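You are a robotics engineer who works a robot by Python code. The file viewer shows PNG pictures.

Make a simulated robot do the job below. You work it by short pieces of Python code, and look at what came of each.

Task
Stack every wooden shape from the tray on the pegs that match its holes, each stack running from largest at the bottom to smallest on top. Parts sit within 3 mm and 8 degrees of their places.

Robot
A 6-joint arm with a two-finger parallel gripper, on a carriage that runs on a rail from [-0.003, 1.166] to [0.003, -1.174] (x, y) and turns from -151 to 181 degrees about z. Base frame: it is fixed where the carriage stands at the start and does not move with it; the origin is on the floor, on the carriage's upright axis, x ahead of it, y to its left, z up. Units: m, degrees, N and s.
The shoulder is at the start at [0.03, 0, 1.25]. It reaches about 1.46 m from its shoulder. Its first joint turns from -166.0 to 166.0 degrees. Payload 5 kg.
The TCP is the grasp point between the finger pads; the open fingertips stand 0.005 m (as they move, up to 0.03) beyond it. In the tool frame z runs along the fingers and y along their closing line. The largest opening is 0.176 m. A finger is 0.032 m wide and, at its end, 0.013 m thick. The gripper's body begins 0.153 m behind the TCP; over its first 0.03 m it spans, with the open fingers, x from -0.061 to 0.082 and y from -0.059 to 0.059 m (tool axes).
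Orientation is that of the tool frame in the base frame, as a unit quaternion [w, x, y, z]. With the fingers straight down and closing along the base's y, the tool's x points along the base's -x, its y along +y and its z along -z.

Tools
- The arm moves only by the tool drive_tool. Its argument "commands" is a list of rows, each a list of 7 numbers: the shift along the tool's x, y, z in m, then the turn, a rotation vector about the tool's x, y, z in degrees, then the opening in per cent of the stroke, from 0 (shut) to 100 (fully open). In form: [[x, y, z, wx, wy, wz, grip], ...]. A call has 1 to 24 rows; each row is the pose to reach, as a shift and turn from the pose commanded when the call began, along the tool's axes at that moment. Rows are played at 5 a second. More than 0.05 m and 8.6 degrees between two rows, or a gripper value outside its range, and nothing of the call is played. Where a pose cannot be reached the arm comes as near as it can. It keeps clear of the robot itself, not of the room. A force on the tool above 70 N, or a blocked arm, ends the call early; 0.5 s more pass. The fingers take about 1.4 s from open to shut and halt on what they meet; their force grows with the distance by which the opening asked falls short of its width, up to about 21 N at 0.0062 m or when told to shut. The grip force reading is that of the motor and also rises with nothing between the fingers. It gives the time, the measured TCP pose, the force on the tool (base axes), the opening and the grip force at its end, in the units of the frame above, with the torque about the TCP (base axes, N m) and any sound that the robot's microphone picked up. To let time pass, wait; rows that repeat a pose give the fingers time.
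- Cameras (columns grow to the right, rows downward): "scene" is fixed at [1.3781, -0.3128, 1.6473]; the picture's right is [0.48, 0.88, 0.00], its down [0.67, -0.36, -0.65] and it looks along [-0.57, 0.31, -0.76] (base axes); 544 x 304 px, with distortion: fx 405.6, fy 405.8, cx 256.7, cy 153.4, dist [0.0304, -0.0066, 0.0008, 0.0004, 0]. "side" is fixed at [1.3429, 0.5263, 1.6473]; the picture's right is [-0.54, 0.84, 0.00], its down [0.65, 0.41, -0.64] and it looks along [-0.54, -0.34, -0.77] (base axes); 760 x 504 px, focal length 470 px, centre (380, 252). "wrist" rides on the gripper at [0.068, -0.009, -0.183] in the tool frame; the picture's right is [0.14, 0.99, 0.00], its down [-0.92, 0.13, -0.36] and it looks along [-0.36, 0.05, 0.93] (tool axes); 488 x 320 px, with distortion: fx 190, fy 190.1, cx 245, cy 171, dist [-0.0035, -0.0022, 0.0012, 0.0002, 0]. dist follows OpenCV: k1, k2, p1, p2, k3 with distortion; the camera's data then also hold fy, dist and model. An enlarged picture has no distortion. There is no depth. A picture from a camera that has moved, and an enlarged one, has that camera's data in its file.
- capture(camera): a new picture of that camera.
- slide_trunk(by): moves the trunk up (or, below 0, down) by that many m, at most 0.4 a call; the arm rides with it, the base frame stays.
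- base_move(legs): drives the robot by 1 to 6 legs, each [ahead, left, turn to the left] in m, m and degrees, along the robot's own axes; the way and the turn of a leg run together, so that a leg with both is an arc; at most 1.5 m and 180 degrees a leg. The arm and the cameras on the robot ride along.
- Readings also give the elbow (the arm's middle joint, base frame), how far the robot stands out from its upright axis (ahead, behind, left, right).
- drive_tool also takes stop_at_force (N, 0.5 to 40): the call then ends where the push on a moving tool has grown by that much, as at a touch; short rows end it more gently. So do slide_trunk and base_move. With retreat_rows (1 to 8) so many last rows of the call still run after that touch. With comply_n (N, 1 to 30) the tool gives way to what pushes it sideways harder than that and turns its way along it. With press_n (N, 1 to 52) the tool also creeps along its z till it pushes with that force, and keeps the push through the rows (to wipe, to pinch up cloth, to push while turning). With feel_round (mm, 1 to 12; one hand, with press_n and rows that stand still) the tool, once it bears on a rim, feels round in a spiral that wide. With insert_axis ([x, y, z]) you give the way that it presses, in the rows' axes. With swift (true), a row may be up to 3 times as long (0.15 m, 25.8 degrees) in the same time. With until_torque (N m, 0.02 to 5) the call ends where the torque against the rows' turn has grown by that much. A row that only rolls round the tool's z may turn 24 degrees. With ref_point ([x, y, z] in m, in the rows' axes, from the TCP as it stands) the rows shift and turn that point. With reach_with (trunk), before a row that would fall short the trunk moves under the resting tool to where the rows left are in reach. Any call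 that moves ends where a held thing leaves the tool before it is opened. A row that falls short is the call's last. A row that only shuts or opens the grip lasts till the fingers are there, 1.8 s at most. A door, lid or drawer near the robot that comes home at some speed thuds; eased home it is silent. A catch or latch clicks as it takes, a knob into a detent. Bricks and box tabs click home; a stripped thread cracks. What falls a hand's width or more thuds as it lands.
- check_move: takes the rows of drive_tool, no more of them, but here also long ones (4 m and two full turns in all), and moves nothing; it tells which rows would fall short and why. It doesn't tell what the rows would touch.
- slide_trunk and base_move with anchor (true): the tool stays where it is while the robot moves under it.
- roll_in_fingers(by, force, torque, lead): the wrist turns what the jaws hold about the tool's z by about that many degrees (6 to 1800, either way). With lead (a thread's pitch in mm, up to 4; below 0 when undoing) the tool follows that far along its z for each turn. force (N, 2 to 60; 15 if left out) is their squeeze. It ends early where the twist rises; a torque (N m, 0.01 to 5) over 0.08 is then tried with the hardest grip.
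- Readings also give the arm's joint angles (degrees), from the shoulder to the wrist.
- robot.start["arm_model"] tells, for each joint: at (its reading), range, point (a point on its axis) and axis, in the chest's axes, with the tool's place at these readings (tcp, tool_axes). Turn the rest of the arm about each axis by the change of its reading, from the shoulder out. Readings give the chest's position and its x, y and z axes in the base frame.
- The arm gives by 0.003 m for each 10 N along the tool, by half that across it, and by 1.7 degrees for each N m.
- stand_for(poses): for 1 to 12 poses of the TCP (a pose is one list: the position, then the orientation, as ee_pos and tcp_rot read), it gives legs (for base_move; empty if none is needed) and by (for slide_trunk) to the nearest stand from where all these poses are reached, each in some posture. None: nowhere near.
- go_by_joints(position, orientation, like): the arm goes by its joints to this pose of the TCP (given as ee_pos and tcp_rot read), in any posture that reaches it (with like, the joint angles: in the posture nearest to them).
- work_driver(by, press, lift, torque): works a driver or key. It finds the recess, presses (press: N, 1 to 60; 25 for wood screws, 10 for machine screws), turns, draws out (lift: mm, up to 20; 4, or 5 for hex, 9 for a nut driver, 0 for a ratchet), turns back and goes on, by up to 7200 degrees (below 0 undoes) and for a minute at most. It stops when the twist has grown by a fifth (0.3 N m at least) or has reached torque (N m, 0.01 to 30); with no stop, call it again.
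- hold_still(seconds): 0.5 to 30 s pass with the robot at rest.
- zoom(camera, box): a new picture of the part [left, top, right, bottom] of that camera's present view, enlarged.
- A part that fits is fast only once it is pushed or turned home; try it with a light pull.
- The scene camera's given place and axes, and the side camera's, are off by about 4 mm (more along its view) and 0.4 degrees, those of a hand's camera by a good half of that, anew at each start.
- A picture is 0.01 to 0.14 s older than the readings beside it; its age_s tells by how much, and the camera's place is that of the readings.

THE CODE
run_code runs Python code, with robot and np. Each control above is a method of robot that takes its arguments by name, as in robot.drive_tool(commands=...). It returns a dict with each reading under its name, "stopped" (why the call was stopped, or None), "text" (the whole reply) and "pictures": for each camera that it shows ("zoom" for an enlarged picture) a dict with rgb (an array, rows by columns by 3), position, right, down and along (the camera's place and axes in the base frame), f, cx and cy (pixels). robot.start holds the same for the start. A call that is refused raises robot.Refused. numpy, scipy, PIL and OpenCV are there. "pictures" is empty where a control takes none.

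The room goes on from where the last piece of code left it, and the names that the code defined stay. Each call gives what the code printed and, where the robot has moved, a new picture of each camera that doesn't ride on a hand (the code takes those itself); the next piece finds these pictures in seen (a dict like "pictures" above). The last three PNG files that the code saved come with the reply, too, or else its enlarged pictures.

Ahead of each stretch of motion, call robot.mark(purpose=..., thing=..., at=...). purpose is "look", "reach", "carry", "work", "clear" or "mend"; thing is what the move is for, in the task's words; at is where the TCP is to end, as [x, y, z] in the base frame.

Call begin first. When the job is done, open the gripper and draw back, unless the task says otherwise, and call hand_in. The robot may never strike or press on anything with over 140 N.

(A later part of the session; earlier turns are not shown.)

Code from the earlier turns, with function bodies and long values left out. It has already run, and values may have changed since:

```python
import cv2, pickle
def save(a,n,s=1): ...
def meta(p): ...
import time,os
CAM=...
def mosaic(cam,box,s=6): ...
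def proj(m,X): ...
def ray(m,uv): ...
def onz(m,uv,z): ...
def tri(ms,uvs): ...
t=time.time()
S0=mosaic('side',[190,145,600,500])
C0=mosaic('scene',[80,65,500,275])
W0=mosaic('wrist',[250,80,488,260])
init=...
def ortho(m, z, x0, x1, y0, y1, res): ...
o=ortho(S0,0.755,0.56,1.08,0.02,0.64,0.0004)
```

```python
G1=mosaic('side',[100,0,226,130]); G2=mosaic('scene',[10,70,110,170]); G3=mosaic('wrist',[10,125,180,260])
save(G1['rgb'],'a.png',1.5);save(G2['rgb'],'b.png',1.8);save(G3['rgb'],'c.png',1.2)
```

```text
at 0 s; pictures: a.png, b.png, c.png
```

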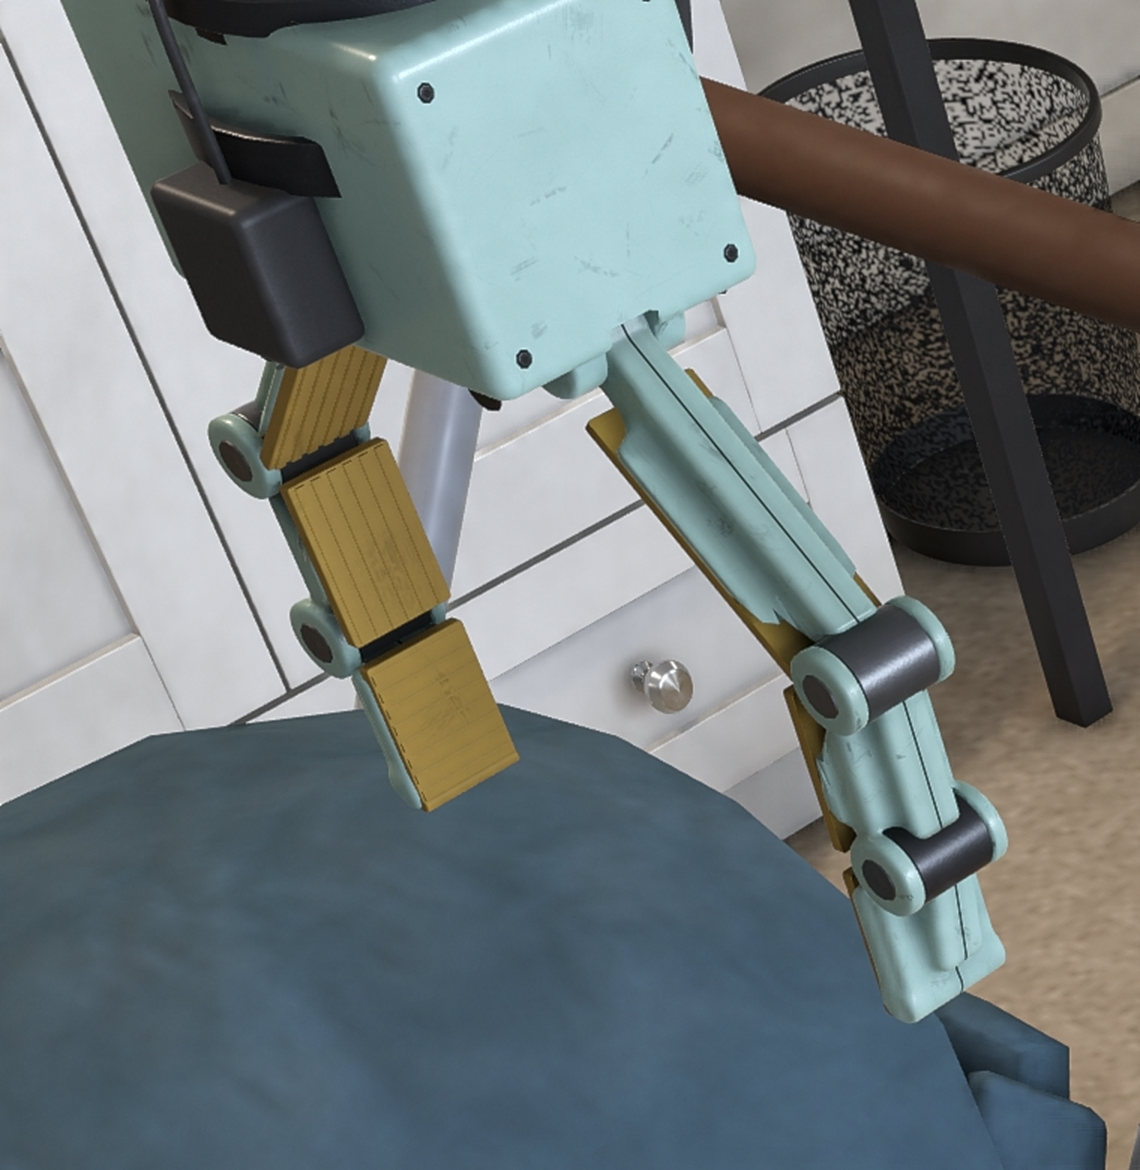

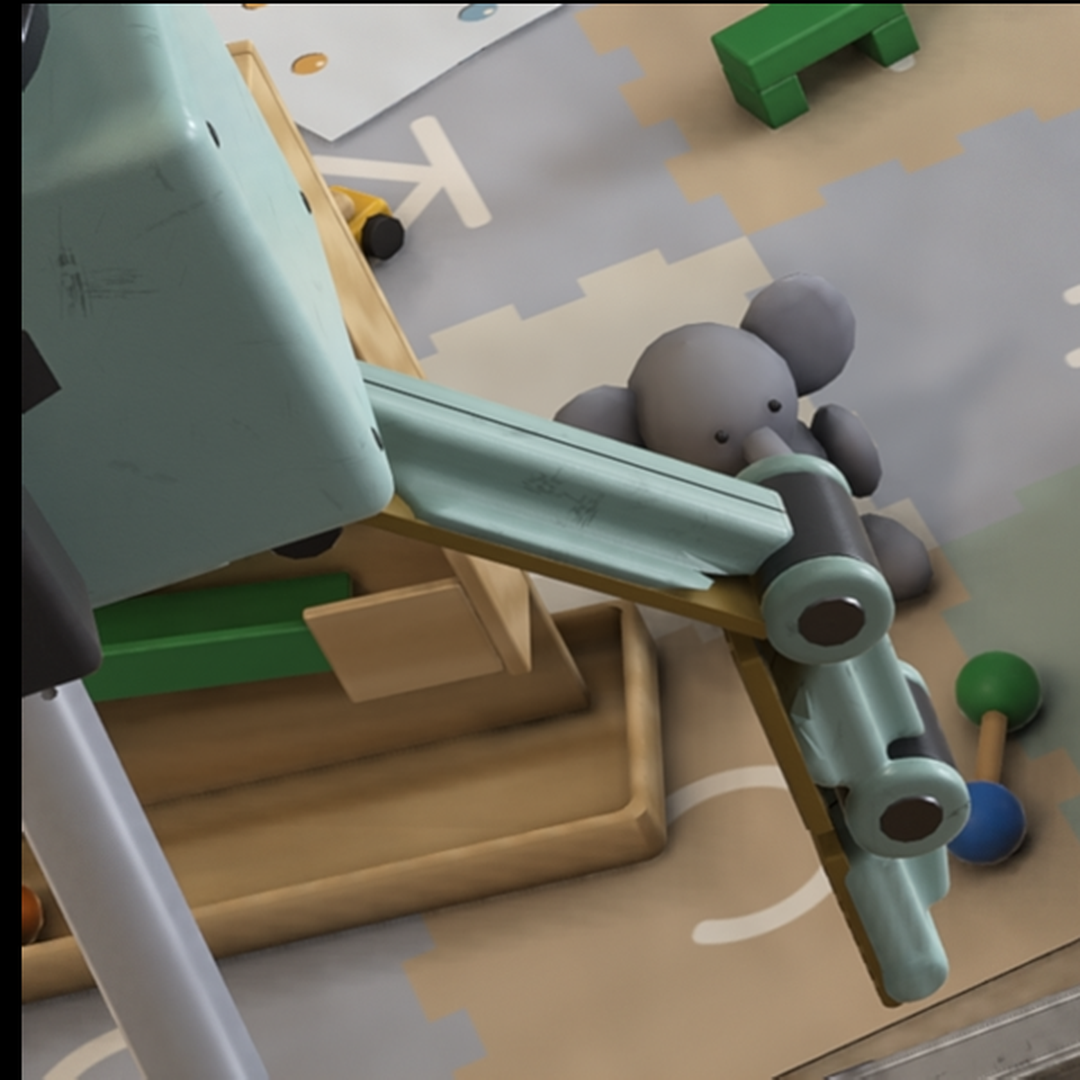

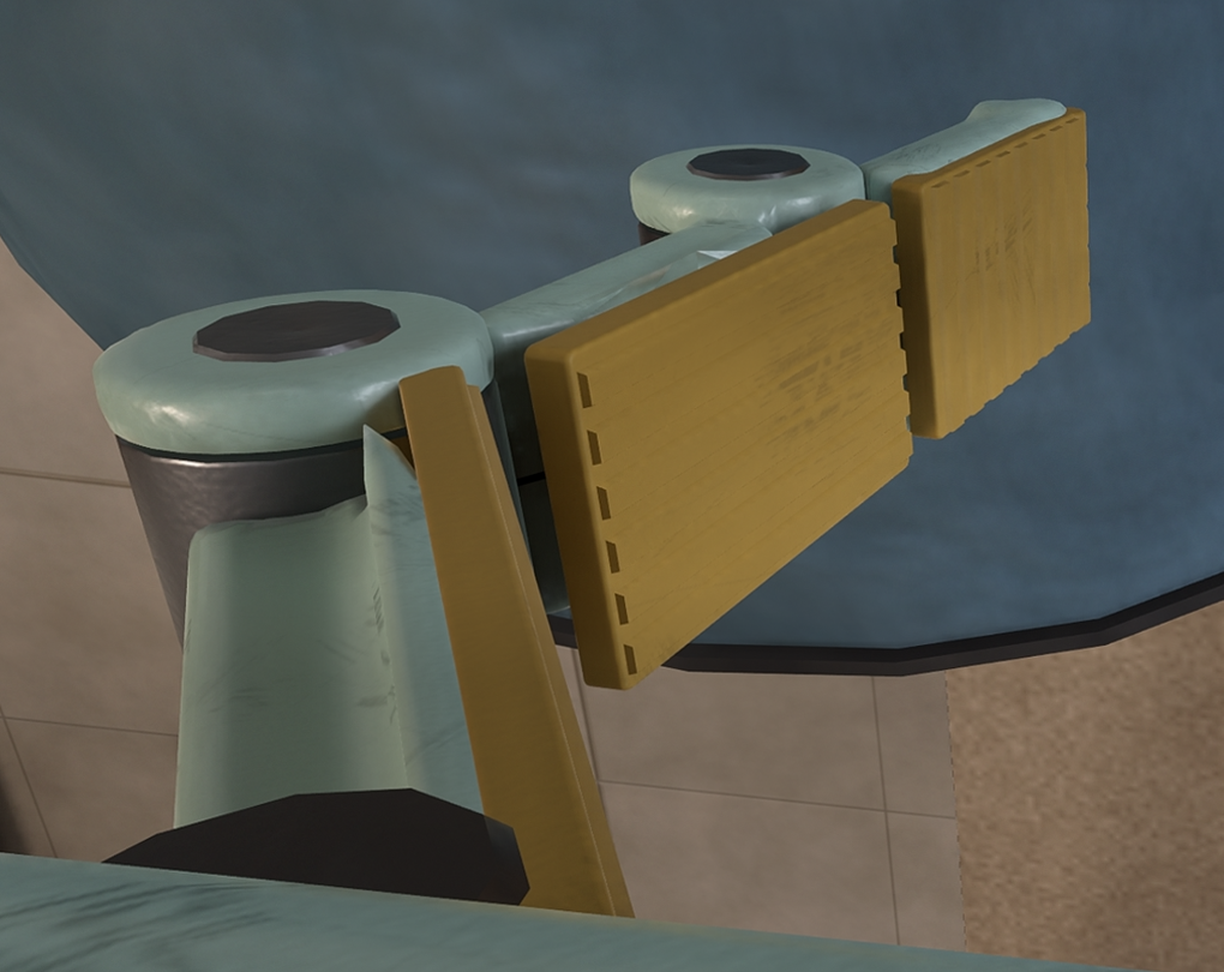

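```python
o=ortho(W0,0.838,0.66,0.82,-0.42,0.04,0.0003); save(o,'o.png')
o=ortho(S0,0.749,0.91,1.01,-0.19,-0.09,0.0002); save(o,'a.png')
# finger geometry in the tool frame from the wrist picture: pad plane y=+-0.0881
def onplane(m,uv,n,d):
    r_=ray(m,uv); return m['P']+r_*((d-m['P']@n)/(r_@n))
tcp=np.array(robot.start['ee_pos'])
for uv in [(1086,112),(1090,322),(922,180),(940,437),(890,203),(912,465),(560,358),(632,688)]:
    print('L',(onplane(G3,np.array(uv)/1.2,np.array([0,1.,0]),tcp[1]-0.0881)-tcp).round(4))
for uv in [(486,499),(435,659),(622,597),(548,780)]:
    print('R',(onplane(W0,np.array(uv),np.array([0,1.,0]),tcp[1]+0.0881)-tcp).round(4))
```

```text
L [-0.015  -0.0881 -0.0122]
L [ 0.0177 -0.0881 -0.0119]
L [-0.0169 -0.0881  0.0326]
L [ 0.0157 -0.0881  0.0325]
L [-0.0161 -0.0881  0.0394]
L [ 0.0162 -0.0881  0.0389]
L [-0.0169 -0.0881  0.0857]
L [ 0.0148 -0.0881  0.0842]
R [-0.0185  0.0881 -0.0004]
R [ 0.0121  0.0881 -0.0004]
R [-0.0192  0.0881  0.0424]
R [0.0104 0.0881 0.0414]
at 0 s; pictures: o.png, a.png
```

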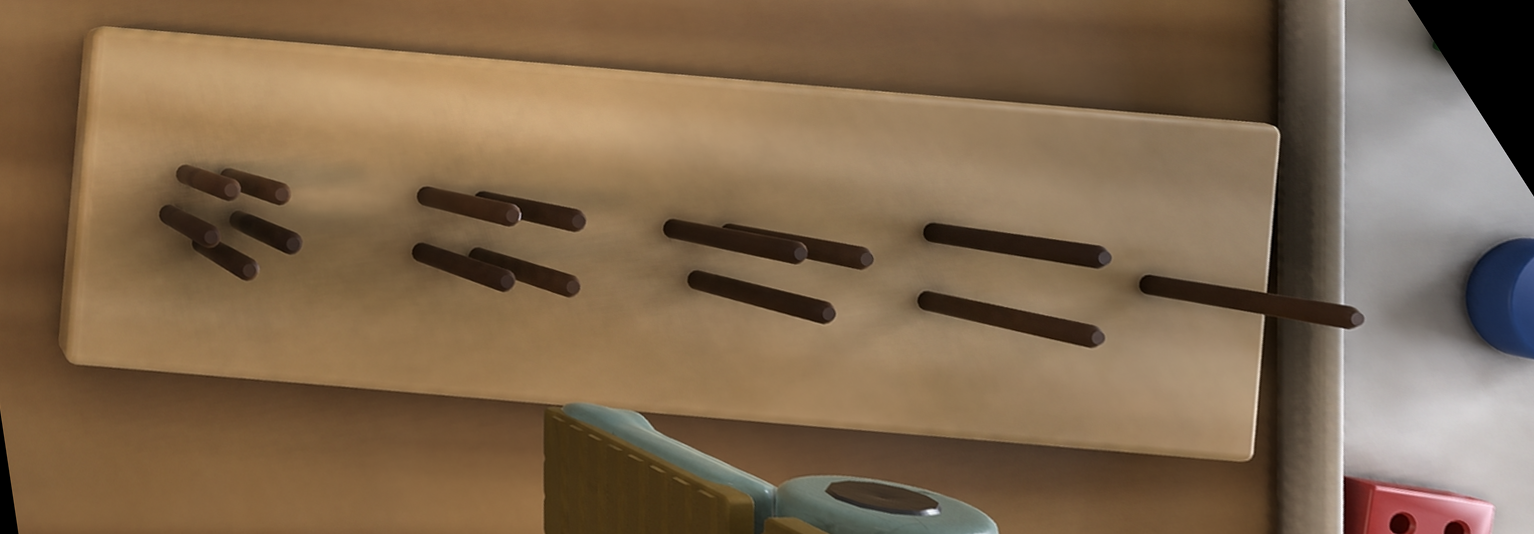

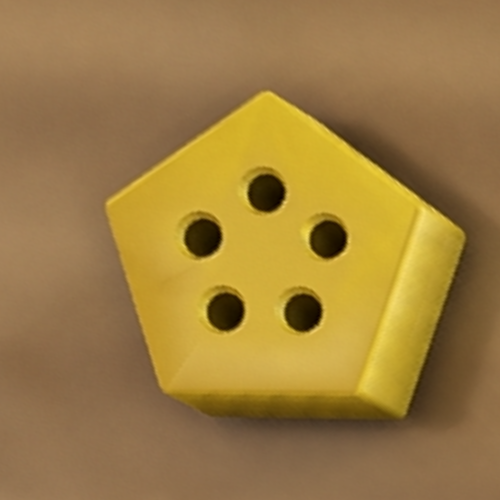

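```python
lib=r'''
import numpy as np, cv2
from scipy.spatial.transform import Rotation as Rot
from scipy.ndimage import map_coordinates, gaussian_filter1d
from scipy.spatial import ConvexHull
D=np.pi/180
def Rz(a):
    c,s=np.cos(a),np.sin(a); return np.array([[c,-s,0],[s,c,0],[0,0,1.]])
def rv(w): return Rot.from_rotvec(w).as_matrix()
NH={'circ':1,'rect':2,'tri':3,'sq':4,'pent':5}
def kind(n): return n.split('_')[0]
def holes_local(k,Q):
    if k=='circ': return np.zeros((1,2))
    n=NH[k]; a=np.arange(n)*2*np.pi/n+(np.pi/4 if k=='sq' else 0)
    return Q['hr_'+k][0]*np.stack([np.cos(a),np.sin(a)],1)
def outline(name,Q):
    k=kind(name); s=Q['s_'+name]
    if k=='circ':
        a=np.arange(48)*2*np.pi/48; return s[0]*np.stack([np.cos(a),np.sin(a)],1)
    if k=='rect': an=np.arange(4)*np.pi/2; d=[s[0],s[1]]*2
    if k=='sq': an=np.arange(4)*np.pi/2; d=[s[0]]*4
    if k=='tri': an=np.arange(6)*np.pi/3; d=[s[1],s[0]]*3
    if k=='pent': an=np.arange(5)*2*np.pi/5+np.pi/5; d=[s[0]]*5
    V=[]
    for i in range(len(an)):
        j=(i+1)%len(an)
        V.append(np.linalg.solve([[np.cos(an[i]),np.sin(an[i])],[np.cos(an[j]),np.sin(an[j])]],[d[i],d[j]]))
    return np.array(V)
def pegs(k,Q):
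    g=Q['g_'+k]; return g[:2]+holes_local(k,Q)@Rz(Q['byaw'][0])[:2,:2].T
def camof(v,Q):
    e=Q['cam_'+v['cam']]
    R=v['R']@rv(e[3:]); P=v['P']+v['R']@e[:3]
    key='view_'+v.get('id','')
    if key in Q:
        n=Q[key]; Rn=rv(n[3:]); P=v['tcp']+n[:3]+Rn@(P-v['tcp']); R=Rn@R
    return dict(P=P,R=R,f=v['f'],cx=v['cx'],cy=v['cy'],rgb=v['rgb'])
def ppose(name,Q,key=None):
    # origin in the middle of the top face
    p=Q[key or 'p_'+name]
    if len(p)==3:
        z=Q['z_table'][0] if name=='pent_y' else Q['z_tray'][0]
        return np.array([p[0],p[1],z+Q['T'][0]]),Rz(p[2])
    return np.array([p[0],p[1],p[3]]),rv([p[4],p[5],0])@Rz(p[2])
def solve(Q,keys,blocks,priors,it=6,cov=False):
    # blocks: (depkeys, fn(Q)->residuals in sigma); Gauss-Newton with Cauchy weights
    keys=[k for k in keys]; off={};n=0
    for k in keys: off[k]=n;n+=len(Q[k])
    for _ in range(it):
        H=np.zeros((n,n));g=np.zeros(n)
        for deps,fn in blocks:
            ks=[k for k in deps if k in off]
            if not ks: continue
            r=fn(Q)
            if len(r)==0: continue
            J=[];idx=[]
            for k in ks:
                for i in range(len(Q[k])):
                    o=Q[k][i];Q[k][i]=o+1e-6;J.append((fn(Q)-r)/1e-6);Q[k][i]=o;idx.append(off[k]+i)
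            J=np.array(J).T;w=getattr(fn,'w',1.)/(1+r**2)
            H[np.ix_(idx,idx)]+=J.T@(J*w[:,None]);g[idx]+=J.T@(w*r)
        for k in keys:
            sl=slice(off[k],off[k]+len(Q[k]))
            if k in priors:
                mu,sg=priors[k];iv=1/np.broadcast_to(np.asarray(sg,float),Q[k].shape)**2
                H[sl,sl]+=np.diag(iv);g[sl]+=iv*(Q[k]-mu)
            H[sl,sl]+=np.eye(len(Q[k]))*10
        dx=-np.linalg.solve(H,g)
        for k in keys: Q[k]=Q[k]+dx[off[k]:off[k]+len(Q[k])]
    if cov:
        s=np.sqrt(np.diag(np.linalg.inv(H))); return {k:s[off[k]:off[k]+len(Q[k])] for k in keys}
'''
exec(lib)
A=lambda *a: np.array(a,float)
Q={'cam_side':np.zeros(6),'cam_scene':np.zeros(6),'cam_wrist':np.zeros(6),'T':A(0.012),'z_tray':A(0.743),'z_table':A(0.737),
 'hr_rect':A(.012),'hr_tri':A(.0118),'hr_sq':A(.01414),'hr_pent':A(.0133),'byaw':A(-4.7*D),'z_board':A(.777),'z_tip':A(.838),'peg':A(.0032,.0018,.003),'hole':A(.0038,.001),'bev':A(.001)}
for k,(u,v_) in dict(pent=(254,227),sq=(542,250),tri=(832,275),rect=(1101,298),circ=(1357,319)).items(): Q['g_'+k]=A(.66+v_*.0003,-.42+u*.0003)
yaws=dict(rect_g=-22.3,rect_r=-4.8,rect_y=1.9,rect_b=51.6,sq_y=-1,sq_r=-8,sq_b=-30,sq_g=-46.6,tri_r=84,tri_y=92,tri_g=15.4,tri_b=-8,pent_r=92,pent_g=-88,pent_b=83,pent_y=179,circ_r=0,circ_g=0,circ_b=0,circ_y=0)
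sizes=dict(circ_g=[30],circ_r=[26],circ_b=[22],circ_y=[18],sq_b=[30],sq_y=[26.5],sq_r=[22.5],sq_g=[19],rect_y=[36,22],rect_b=[32,18.7],rect_g=[27.5,15],rect_r=[23,12],tri_r=[20.8,34.4],tri_g=[18.5,30.5],tri_y=[16,26.8],tri_b=[13,22],pent_y=[27],pent_r=[24],pent_g=[21.3],pent_b=[18.3])
for k,(n,a,b) in init.items():
    X=onz(S0,np.array(a)/.6,0.749 if k=='pent_y' else 0.755); Q['p_'+k]=A(X[0],X[1],yaws[k]*D); Q['s_'+k]=A(*sizes[k])/1000
names=list(init)
PRI={'cam_side':(0,[.003,.003,.005,.005,.005,.005]),'cam_scene':(0,[.003,.003,.005,.005,.005,.005]),'cam_wrist':(0,[.002,.002,.003,.003,.003,.003])}
S0['id']='S0';C0['id']='C0';W0['id']='W0';W0['tcp']=np.array(robot.start['ee_pos'])
blocks=[]
def ptblock(v,fn,deps,uv,sg=2.): return (deps+['cam_'+v['cam']],lambda Q:(proj(camof(v,Q),fn(Q))-np.array(uv))/sg)
pf=lambda k:(lambda Q:ppose(k,Q)[0]-[0,0,.001])
for k,(n,a,b) in init.items():
    for v,uv in((S0,a),(C0,b)): blocks.append(ptblock(v,pf(k),['p_'+k,'z_tray','z_table'],np.array(uv)/.6))
for k,uv in dict(circ_b=(1401,529),sq_r=(1163,710),tri_r=(1353,947),pent_y=(563,854)).items(): blocks.append(ptblock(W0,pf(k),['p_'+k,'z_tray','z_table'],uv))
gf=lambda k,z:(lambda Q:np.r_[Q['g_'+k],Q[z]])
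for k,z,a,b,c in [('circ','z_tip',(475,250),(574,321),(1215,517)),('circ','z_board',(481,311),(576,373),(1054,465)),('rect','z_tip',(389.5,201),(474,354),(1007,469)),('rect','z_board',(399.5,262.5),(479,406),(871,423)),('tri','z_tip',(306,152),(363,390),(781,416)),('sq','z_tip',(221,102),(239,430),(529,358)),('pent','z_tip',(141,54),(111,475),(267,298))]:
    for v,uv in((S0,np.array(a)/.6),(C0,np.array(b)/.6),(W0,c)): blocks.append(ptblock(v,gf(k,z),['g_'+k,z],uv))
keys=['cam_side','cam_scene','cam_wrist','z_tray','z_table','z_tip','z_board']+['p_'+k for k in names]+['g_'+k for k in NH]
solve(Q,keys,blocks,PRI,it=25)
np.set_printoptions(suppress=True,precision=4,linewidth=200)
for k in keys[:7]: print(k,Q[k])
print(np.round([np.linalg.norm(f(Q))*2 for d,f in blocks],1))
```

```text
cam_side [-0.0008 -0.     -0.0023  0.0017 -0.0006 -0.0013]
cam_scene [ 0.003  -0.0009  0.0068 -0.0004  0.0064 -0.0008]
cam_wrist [-0.0014 -0.0002 -0.0008 -0.0004  0.      0.0008]
z_tray [0.7559]
z_table [0.7502]
z_tip [0.8398]
z_board [0.7794]
[0.8 0.9 1.2 1.5 0.3 0.5 0.3 0.4 0.4 1.1 0.9 2.6 0.7 1.5 0.7 0.1 0.3 0.5 0.5 0.9 0.5 1.3 0.7 0.8 0.3 0.4 0.4 0.3 0.6 1.2 0.3 0.5 0.8 2.1 0.7 1.5 0.2 0.5 0.6 0.7 0.5 0.2 0.7 1.2 2.9 0.1 0.8 1.  0.2
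 0.9 0.5 0.9 1.1 1.8 1.7 1.1 0.4 0.4 0.2 0.3 1.1 0.7 2.5 3.2 0.5]
at 0 s; pictures: none, as the robot has not moved
```

```python
lib2=r'''
def sample(img,uv):
    return np.stack([map_coordinates(img[...,c],[uv[...,1],uv[...,0]],order=1,mode='nearest',output=np.float32) for c in range(3)],-1)
def find_edge(img,uv,nr,rng,mode):
    # uv (n,2), nr outward normals; returns offsets and strengths
    t=np.arange(-rng-2,rng+2.01,0.5); tg=np.stack([-nr[:,1],nr[:,0]],1)
    c=0
    for s in(-1.5,0,1.5): c=c+sample(img,uv[:,None]+nr[:,None]*t[None,:,None]+s*tg[:,None])/3
    if mode=='dark':
        L=c.max(-1); g=gaussian_filter1d(L,1.6,axis=1,order=1)*2; 
    elif mode=='lum':
        L=c@np.array([.3,.59,.11]); g=gaussian_filter1d(L,1.6,axis=1,order=1)*2
    else:
        f={'r':c[...,0]-c[...,1]*1.3+c[...,2]*.3,'g':c[...,1]-c[...,0]*.7-c[...,2]*.3,'b':c[...,2]-c[...,0],'y':c[...,1]-c[...,2]}[mode]
        g=-gaussian_filter1d(f,2,axis=1,order=1)*2
    g[:,:3]=-1e3;g[:,-3:]=-1e3
    i=g.argmax(1);k=np.arange(len(i));a,b,c_=g[k,i-1],g[k,i],g[k,i+1]
    ok=(i>3)&(i<len(t)-4)
    o=t[i]+0.5*np.clip(0.5*(a-c_)/np.minimum(a-2*b+c_,-1e-6),-1,1)
    H,W=img.shape[:2]; ok&=(uv[:,0]>rng+6)&(uv[:,0]<W-rng-7)&(uv[:,1]>rng+6)&(uv[:,1]<H-rng-7)
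    return o,np.where(ok,b,0)
def iscol(c,col):
    r,g,b=c[...,0]+1.,c[...,1]+1.,c[...,2]+1.
    if col=='r': return (r>1.45*g)&(g<1.3*b+6)&(r>50)
    if col=='g': return (g>1.25*r)&(g>1.15*b)
    if col=='b': return (b>1.35*r)&(b>1.15*g)
    if col=='y': return (g>1.75*b)&(g>.72*r)&(r>g)&(r>70)
def vis(v,uv):
    ok=np.ones(len(uv),bool)
    for poly,mg in v.get('occ',[]):
        ok&=~inhull(poly,uv,mg)
    return ok
def inhull(pts,uv,mg=0):
    e=ConvexHull(pts).equations; return (uv@e[:,:2].T+e[:,2]).max(1)<mg
def piece_pts(name,Q,spec):
    # spec rows: edge i, t, level (0 top, 1 bottom)
    V=outline(name,Q);i=spec[:,0].astype(int);t=spec[:,1:2]
    xy=V[i]*(1-t)+V[(i+1)%len(V)]*t; b=Q['bev'][0]
    return np.c_[xy,-b-spec[:,2]*(Q['T'][0]-2*b)]
def hole_pts(name,Q,spec):
    Hh=holes_local(kind(name),Q)[spec[:,0].astype(int)]
    return np.c_[Hh+Q['hole'][0]*np.c_[np.cos(spec[:,1]),np.sin(spec[:,1])],np.full(len(spec),-Q['hole'][1])]
def vkeys(v): return ['cam_'+v['cam'],'view_'+v['id']]
def meas_piece(v,name,Q,rng=5,key=None,holes=True,sil=True,w=None):
    key=key or 'p_'+name
    m=camof(v,Q);o,R=ppose(name,Q,key);V=outline(name,Q);n=len(V);out=[]
    if ((o-m['P'])@m['R'])[2]<.05: return []
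    c=proj(m,o);H,W=v['rgb'].shape[:2]
    if not(-100<c[0]<W+100 and -100<c[1]<H+100): return []
    pc=(m['P']-o)@R; pr=lambda X:proj(m,o+X@R.T)
    if sil:
        spec=[]
        for i in range(n):
            e=V[(i+1)%n]-V[i];L=np.linalg.norm(e);nn=np.array([e[1],-e[0]])/L
            lev=1. if nn@(pc[:2]-V[i])>0 else 0.
            for t in ([.5] if n>10 else np.linspace(.003/L,1-.003/L,max(2,int(L/.003)))): spec.append([i,t,lev])
        spec=np.array(spec);uv=pr(piece_pts(name,Q,spec));tg=pr(piece_pts(name,Q,spec+[0,.01,0]))-uv;tg/=np.linalg.norm(tg,axis=1)[:,None]
        nr=np.c_[tg[:,1],-tg[:,0]];nr*=np.sign(((uv-c)*nr).sum(1))[:,None]
        of,st=find_edge(v['rgb'],uv,nr,rng,name[-1]);me=uv+nr*of[:,None]
        ok=(st>3)&iscol(sample(v['rgb'],me-4*nr),name[-1])&~iscol(sample(v['rgb'],me+5*nr),name[-1])&vis(v,me)
        if ok.sum()>3: out.append(mkblock(v,name,key,piece_pts,spec[ok],nr[ok],me[ok],['s_'+name,'bev']))
    if holes:
        k=kind(name);spec=np.array([[i,a] for i in range(NH[k]) for a in np.arange(20)*2*np.pi/20])
        uv=pr(hole_pts(name,Q,spec));tg=pr(hole_pts(name,Q,spec+[0,.01]))-uv;tg/=np.linalg.norm(tg,axis=1)[:,None]
        cc=pr(np.c_[holes_local(k,Q),np.full(NH[k],-.001)])[spec[:,0].astype(int)]
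        nr=np.c_[tg[:,1],-tg[:,0]];nr*=np.sign(((uv-cc)*nr).sum(1))[:,None]
        rp=np.linalg.norm(uv-cc,axis=1).min()
        of,st=find_edge(v['rgb'],uv,nr,min(rng,max(2,int(rp*.7))),'dark');me=uv+nr*of[:,None]
        ok=(st>6)&iscol(sample(v['rgb'],me+max(3,rp*.4)*nr),name[-1])&vis(v,me)
        if ok.sum()>5: out.append(mkblock(v,name,key,hole_pts,spec[ok],nr[ok],me[ok],['hole','hr_'+k]))
    return out
def mkblock(v,name,key,pf,spec,nr,me,deps):
    def fn(Q):
        o,R=ppose(name,Q,key); return ((proj(camof(v,Q),o+pf(name,Q,spec)@R.T)-me)*nr).sum(1)/0.8
    fn.me=me;fn.v=v;fn.name=name+':'+pf.__name__;fn.w=min(1,10/len(me))
    return (deps+[key,'T','z_tray','z_table']+vkeys(v),fn)
def peg_pts(k,Q,spec):
    # spec: peg i, angle, level 0..1 shaft, 2 top
    p=pegs(k,Q)[spec[:,0].astype(int)];R_,rt,h=Q['peg'];top=spec[:,2]>1.5
    r=np.where(top,rt,R_);zb,zt=Q['z_board'][0],Q['z_tip'][0]
    X=np.c_[p+r[:,None]*np.c_[np.cos(spec[:,1]),np.sin(spec[:,1])],np.where(top,zt,zb+spec[:,2]*(zt-h-zb))]
    return X
def bmove(X,Q,v):
    key=v.get('bkey')
    if key is None: return X
    b=Q[key];c=np.array([.742,-.178,0]);return (X-c)@Rz(b[2]).T+c+[b[0],b[1],0]
def meas_pegs(v,Q,rng=5,stack=None):
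    m=camof(v,Q);stack=stack or v.get('stack',{});hulls={};out=[]
    an=np.arange(24)*2*np.pi/24
    for k in NH:
        for i in range(NH[k]):
            hulls[k,i]=proj(m,bmove(peg_pts(k,Q,np.array([[i,a,l] for a in an for l in(0,1,2)])),Q,v))
    for k in NH:
        spec=[];dsp=[];l0=stack.get(k,0)*Q['T'][0]/.057
        for i,p in enumerate(pegs(k,Q)):
            d=m['P'][:2]-p;a0=np.arctan2(d[1],d[0]);dd=np.linalg.norm(d)
            if dd<.006: continue
            b=np.arccos(Q['peg'][0]/dd)
            if dd>.02:
                for s in(-1,1):
                    for l in np.linspace(.05,.97,12):
                        if l>l0+.03: spec.append([i,a0+s*b,l]);dsp.append([0,0,.001])
            if l0==0:
                for a in np.linspace(-b*.8,b*.8,6): spec.append([i,a0+a,0]);dsp.append([0,.01,0])
            for a in np.linspace(b+.15,2*np.pi-b-.15,7):
                for l in(1,2): spec.append([i,a0+a,l]);dsp.append([0,.01,0])
        if not spec: continue
        spec=np.array(spec);dsp=np.array(dsp);pr=lambda s:proj(m,bmove(peg_pts(k,Q,s),Q,v))
        if ((peg_pts(k,Q,spec)-m['P'])@m['R'])[:,2].min()<.03: continue
        uv=pr(spec);tg=pr(spec+dsp)-uv;tg/=np.linalg.norm(tg,axis=1)[:,None]
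        nr=np.c_[tg[:,1],-tg[:,0]];nr*=np.sign(((uv-pr(spec+[0,np.pi,0]))*nr).sum(1))[:,None]
        ok=np.ones(len(spec),bool)
        for (k2,i2),hh in hulls.items():
            own=(spec[:,0]==i2)&(k2==k)
            ok&=np.where(own,~inhull(hh,uv,-.3),~inhull(hh,uv,4))
        of,st=find_edge(v['rgb'],uv,nr,rng,'dark');me=uv+nr*of[:,None]
        ci=sample(v['rgb'],me-3*nr)
        ok&=(st>6)&vis(v,me)&(ci.max(-1)<135)&(ci[:,0]>=ci[:,1]-3)
        if ok.sum()>3: out.append(mkpeg(v,k,spec[ok],nr[ok],me[ok]))
    return out
def mkpeg(v,k,spec,nr,me):
    def fn(Q): return ((proj(camof(v,Q),bmove(peg_pts(k,Q,spec),Q,v))-me)*nr).sum(1)/0.8
    fn.me=me;fn.v=v;fn.name='pegs_'+k;fn.w=min(1,20/len(me))
    return (['g_'+k,'hr_'+k,'byaw','peg','z_board','z_tip',v.get('bkey','-')]+vkeys(v),fn)
def draw(v,Q,blocks=(),pcs=(),s=1,pg=True):
    im=cv2.resize(v['rgb'],None,fx=s,fy=s,interpolation=cv2.INTER_CUBIC).copy();m=camof(v,Q)
    I=lambda uv:np.round(np.clip((uv+.5)*s-.5,-1e4,1e4)*16).astype(np.int32)
    an=np.arange(24)*2*np.pi/24
    def pl(X,col):
        if ((X-m['P'])@m['R'])[:,2].min()>.03: cv2.polylines(im,[I(proj(m,X))],True,col,1,cv2.LINE_AA,4)
    for name,key in pcs:
        o,R=ppose(name,Q,key);V=outline(name,Q)
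        pl(o+np.c_[V,np.full(len(V),-Q['bev'][0])]@R.T,(255,255,255))
        for i in range(NH[kind(name)]): pl(o+hole_pts(name,Q,np.c_[np.full(24,i),an])@R.T,(255,255,255))
    if pg:
        for k in NH:
            for i in range(NH[k]):
                for l in(0,2): pl(bmove(peg_pts(k,Q,np.c_[np.full(24,i),an,np.full(24,l)]),Q,v),(0,255,255))
    for d,fn in blocks:
        if getattr(fn,'v',None) is v:
            for p in I(fn.me): cv2.circle(im,tuple(int(x) for x in p),16,(255,0,255),-1,cv2.LINE_AA,4)
    return im
'''
exec(lib2)
PRI.update({'T':(.012,.002),'bev':(.001,.0003),'hole':(A(.0038,.001),[.001,.0003]),'peg':(A(.0032,.0018,.003),[.001,.0003,.001])})
GK=['cam_side','cam_scene','cam_wrist','z_tray','z_table','z_tip','z_board','T','bev','hole','peg','byaw','hr_rect','hr_tri','hr_sq','hr_pent']+['g_'+k for k in NH]
keys=GK+['p_'+k for k in names]+['s_'+k for k in names]
for k in names:
    if kind(k)=='circ': PRI['p_'+k]=(Q['p_'+k].copy(),[1,1,1e-4])
for rng in(7,4,3):
    B0=[]
    for v in(S0,C0,W0):
        B0+=meas_pegs(v,Q,rng)
        for k in names: B0+=meas_piece(v,k,Q,rng)
    sg=solve(Q,keys,B0,PRI,it=5,cov=True)
for k in keys: print(k,Q[k],sg[k])
print([(f.v['id'],f.name,len(f.me),round(float(np.median(abs(f(Q)))*.8),2)) for d,f in B0 if np.median(abs(f(Q)))>.6])
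pcs=[(k,None) for k in names]
save(draw(W0,Q,B0,pcs),'a.png');save(draw(S0,Q,B0,pcs)[:1300,:1600],'b.png')
```

```text
cam_side [-0.0006  0.0013 -0.      0.0025 -0.0011  0.0007] [0.0022 0.0021 0.0034 0.0008 0.0012 0.0014]
cam_scene [ 0.0038 -0.0022  0.0081 -0.0017  0.0064  0.0002] [0.0017 0.0018 0.0028 0.0005 0.0013 0.0014]
cam_wrist [-0.0023  0.     -0.0017 -0.0008  0.0008  0.0014] [0.0017 0.0018 0.0019 0.0006 0.0008 0.0017]
z_tray [0.7553] [0.0025]
z_table [0.7493] [0.0025]
z_tip [0.8403] [0.0023]
z_board [0.7793] [0.0024]
T [0.0133] [0.0004]
bev [0.0007] [0.0002]
hole [0.0037 0.0012] [0.     0.0002]
peg [0.0034 0.002  0.0022] [0.     0.0002 0.0003]
byaw [-0.0842] [0.0031]
hr_rect [0.012] [0.0001]
hr_tri [0.0115] [0.0001]
hr_sq [0.014] [0.0001]
hr_pent [0.013] [0.0001]
g_circ [ 0.756  -0.0149] [0.0017 0.0017]
g_rect [ 0.7496 -0.0917] [0.0017 0.0016]
g_tri [ 0.7427 -0.1726] [0.0017 0.0016]
g_sq [ 0.7354 -0.2594] [0.0017 0.0016]
g_pent [ 0.728  -0.3463] [0.0017 0.0016]
p_rect_g [ 0.6538  0.1382 -0.3828] [0.0019 0.002  0.0068]
p_pent_r [0.6424 0.2804 1.588 ] [0.002  0.0023 0.0078]
p_rect_r [ 0.6259  0.4286 -0.0698] [0.0021 0.0027 0.0072]
p_pent_b [0.6642 0.4955 1.43  ] [0.0021 0.0029 0.0082]
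p_circ_r [ 0.6555  0.5686 -0.    ] [0.0022 0.0031 0.0001]
p_tri_b [ 0.729   0.4222 -0.1205] [0.002  0.0026 0.0079]
p_sq_g [ 0.7514  0.5132 -0.8312] [0.0021 0.0029 0.0064]
p_circ_b [ 0.765   0.1487 -0.    ] [0.0017 0.002  0.0001]
p_circ_y [ 0.7903  0.2187 -0.    ] [0.0018 0.0021 0.0001]
p_sq_y [ 0.7705  0.2909 -0.0168] [0.0019 0.0023 0.0054]
p_sq_r [ 0.8559  0.0963 -0.1467] [0.0017 0.0018 0.0049]
p_rect_y [0.8725 0.2384 0.02  ] [0.0018 0.0021 0.0042]
p_tri_y [1.0191 0.1037 1.5846] [0.0018 0.0018 0.006 ]
p_tri_r [0.9626 0.2491 1.476 ] [0.0018 0.0021 0.0048]
p_tri_g [0.8761 0.3996 0.2513] [0.0019 0.0025 0.0059]
p_sq_b [ 0.8851  0.5307 -0.5153] [0.0021 0.0029 0.0045]
p_pent_g [ 1.0181  0.354  -1.5449] [0.002  0.0023 0.006 ]
p_rect_b [0.9823 0.4353 0.9007] [0.002  0.0026 0.0048]
p_circ_g [0.9988 0.5573 0.    ] [0.0022 0.0029 0.0001]
p_pent_y [ 0.9664 -0.1309  3.1269] [0.0016 0.0015 0.0053]
s_rect_g [0.0262 0.0152] [0.0002 0.0001]
s_pent_r [0.0241] [0.0001]
s_rect_r [0.0218 0.0119] [0.0002 0.0001]
s_pent_b [0.0185] [0.0001]
s_circ_r [0.0258] [0.0001]
s_tri_b [0.0136 0.0217] [0.0001 0.0003]
s_sq_g [0.0188] [0.0001]
s_circ_b [0.0218] [0.0001]
s_circ_y [0.0178] [0.0001]
s_sq_y [0.0261] [0.0001]
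s_sq_r [0.0224] [0.0001]
s_rect_y [0.0353 0.0223] [0.0002 0.0001]
s_tri_y [0.0161 0.0258] [0.0001 0.0002]
s_tri_r [0.0211 0.0337] [0.0001 0.0002]
s_tri_g [0.0186 0.0298] [0.0001 0.0003]
s_sq_b [0.0299] [0.0001]
s_pent_g [0.0212] [0.0001]
s_rect_b [0.0308 0.0189] [0.0002 0.0001]
s_circ_g [0.0299] [0.0001]
s_pent_y [0.027] [0.0001]
[]
at 0 s; pictures: a.png, b.png
```

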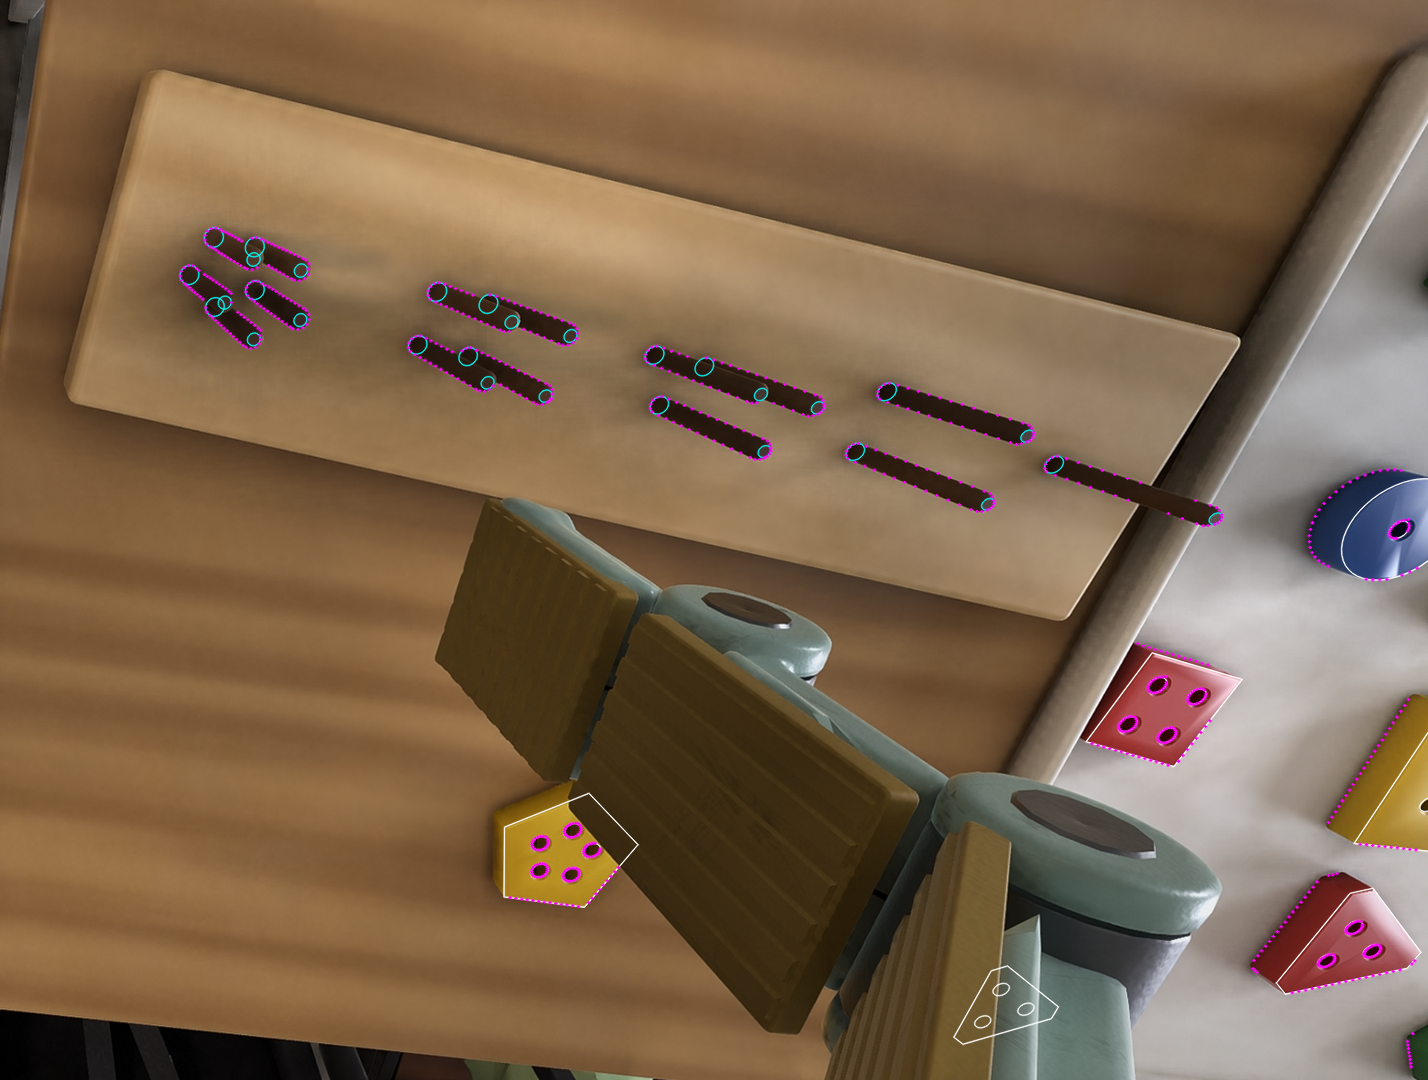

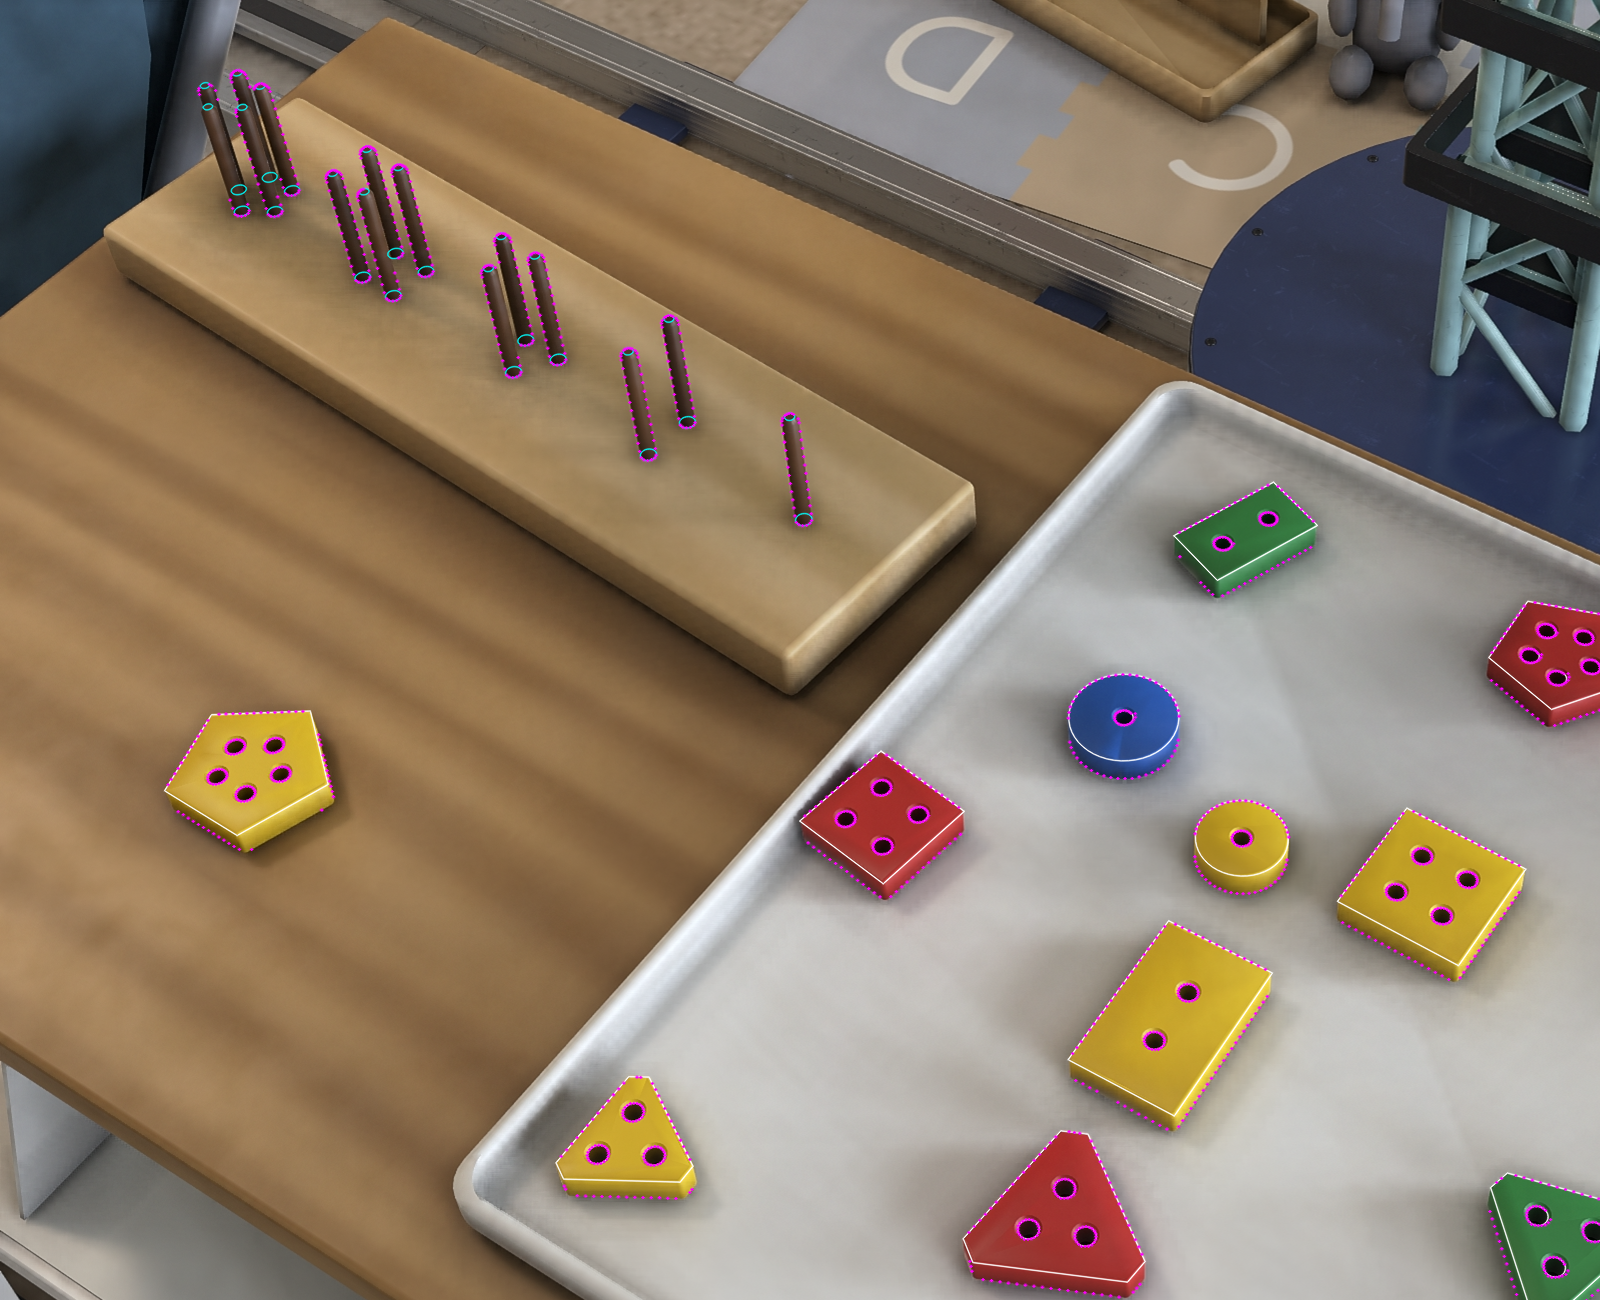

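```python
ms,mc=camof(S0,Q),camof(C0,Q)
rows=[]
for z in(0.765,0.772,0.779):
    rows.append(np.hstack([ortho(m,z,*bx,0.0003)[:330,:330] for bx in[(0.98,1.08,0.04,0.14),(0.98,1.08,0.52,0.62)] for m in(ms,mc)]))
im=np.vstack(rows).copy()
for i in range(0,im.shape[1],330):
    for j in range(10): im[:,i+int(j*33.33)]=im[:,i+int(j*33.33)]*0.6+np.array([0,0,100])
for i in range(0,im.shape[0],330):
    for j in range(10): im[i+int(j*33.33)]=im[i+int(j*33.33)]*0.6+np.array([0,0,100])
save(im,'a.png',1.2)
save(ortho(mc,0.772,0.56,1.10,0.02,0.64,0.0005),'b.png')
save(ortho(ms,0.772,0.56,1.10,0.02,0.64,0.0005),'c.png')
```

```text
at 0 s; pictures: a.png, b.png, c.png
```

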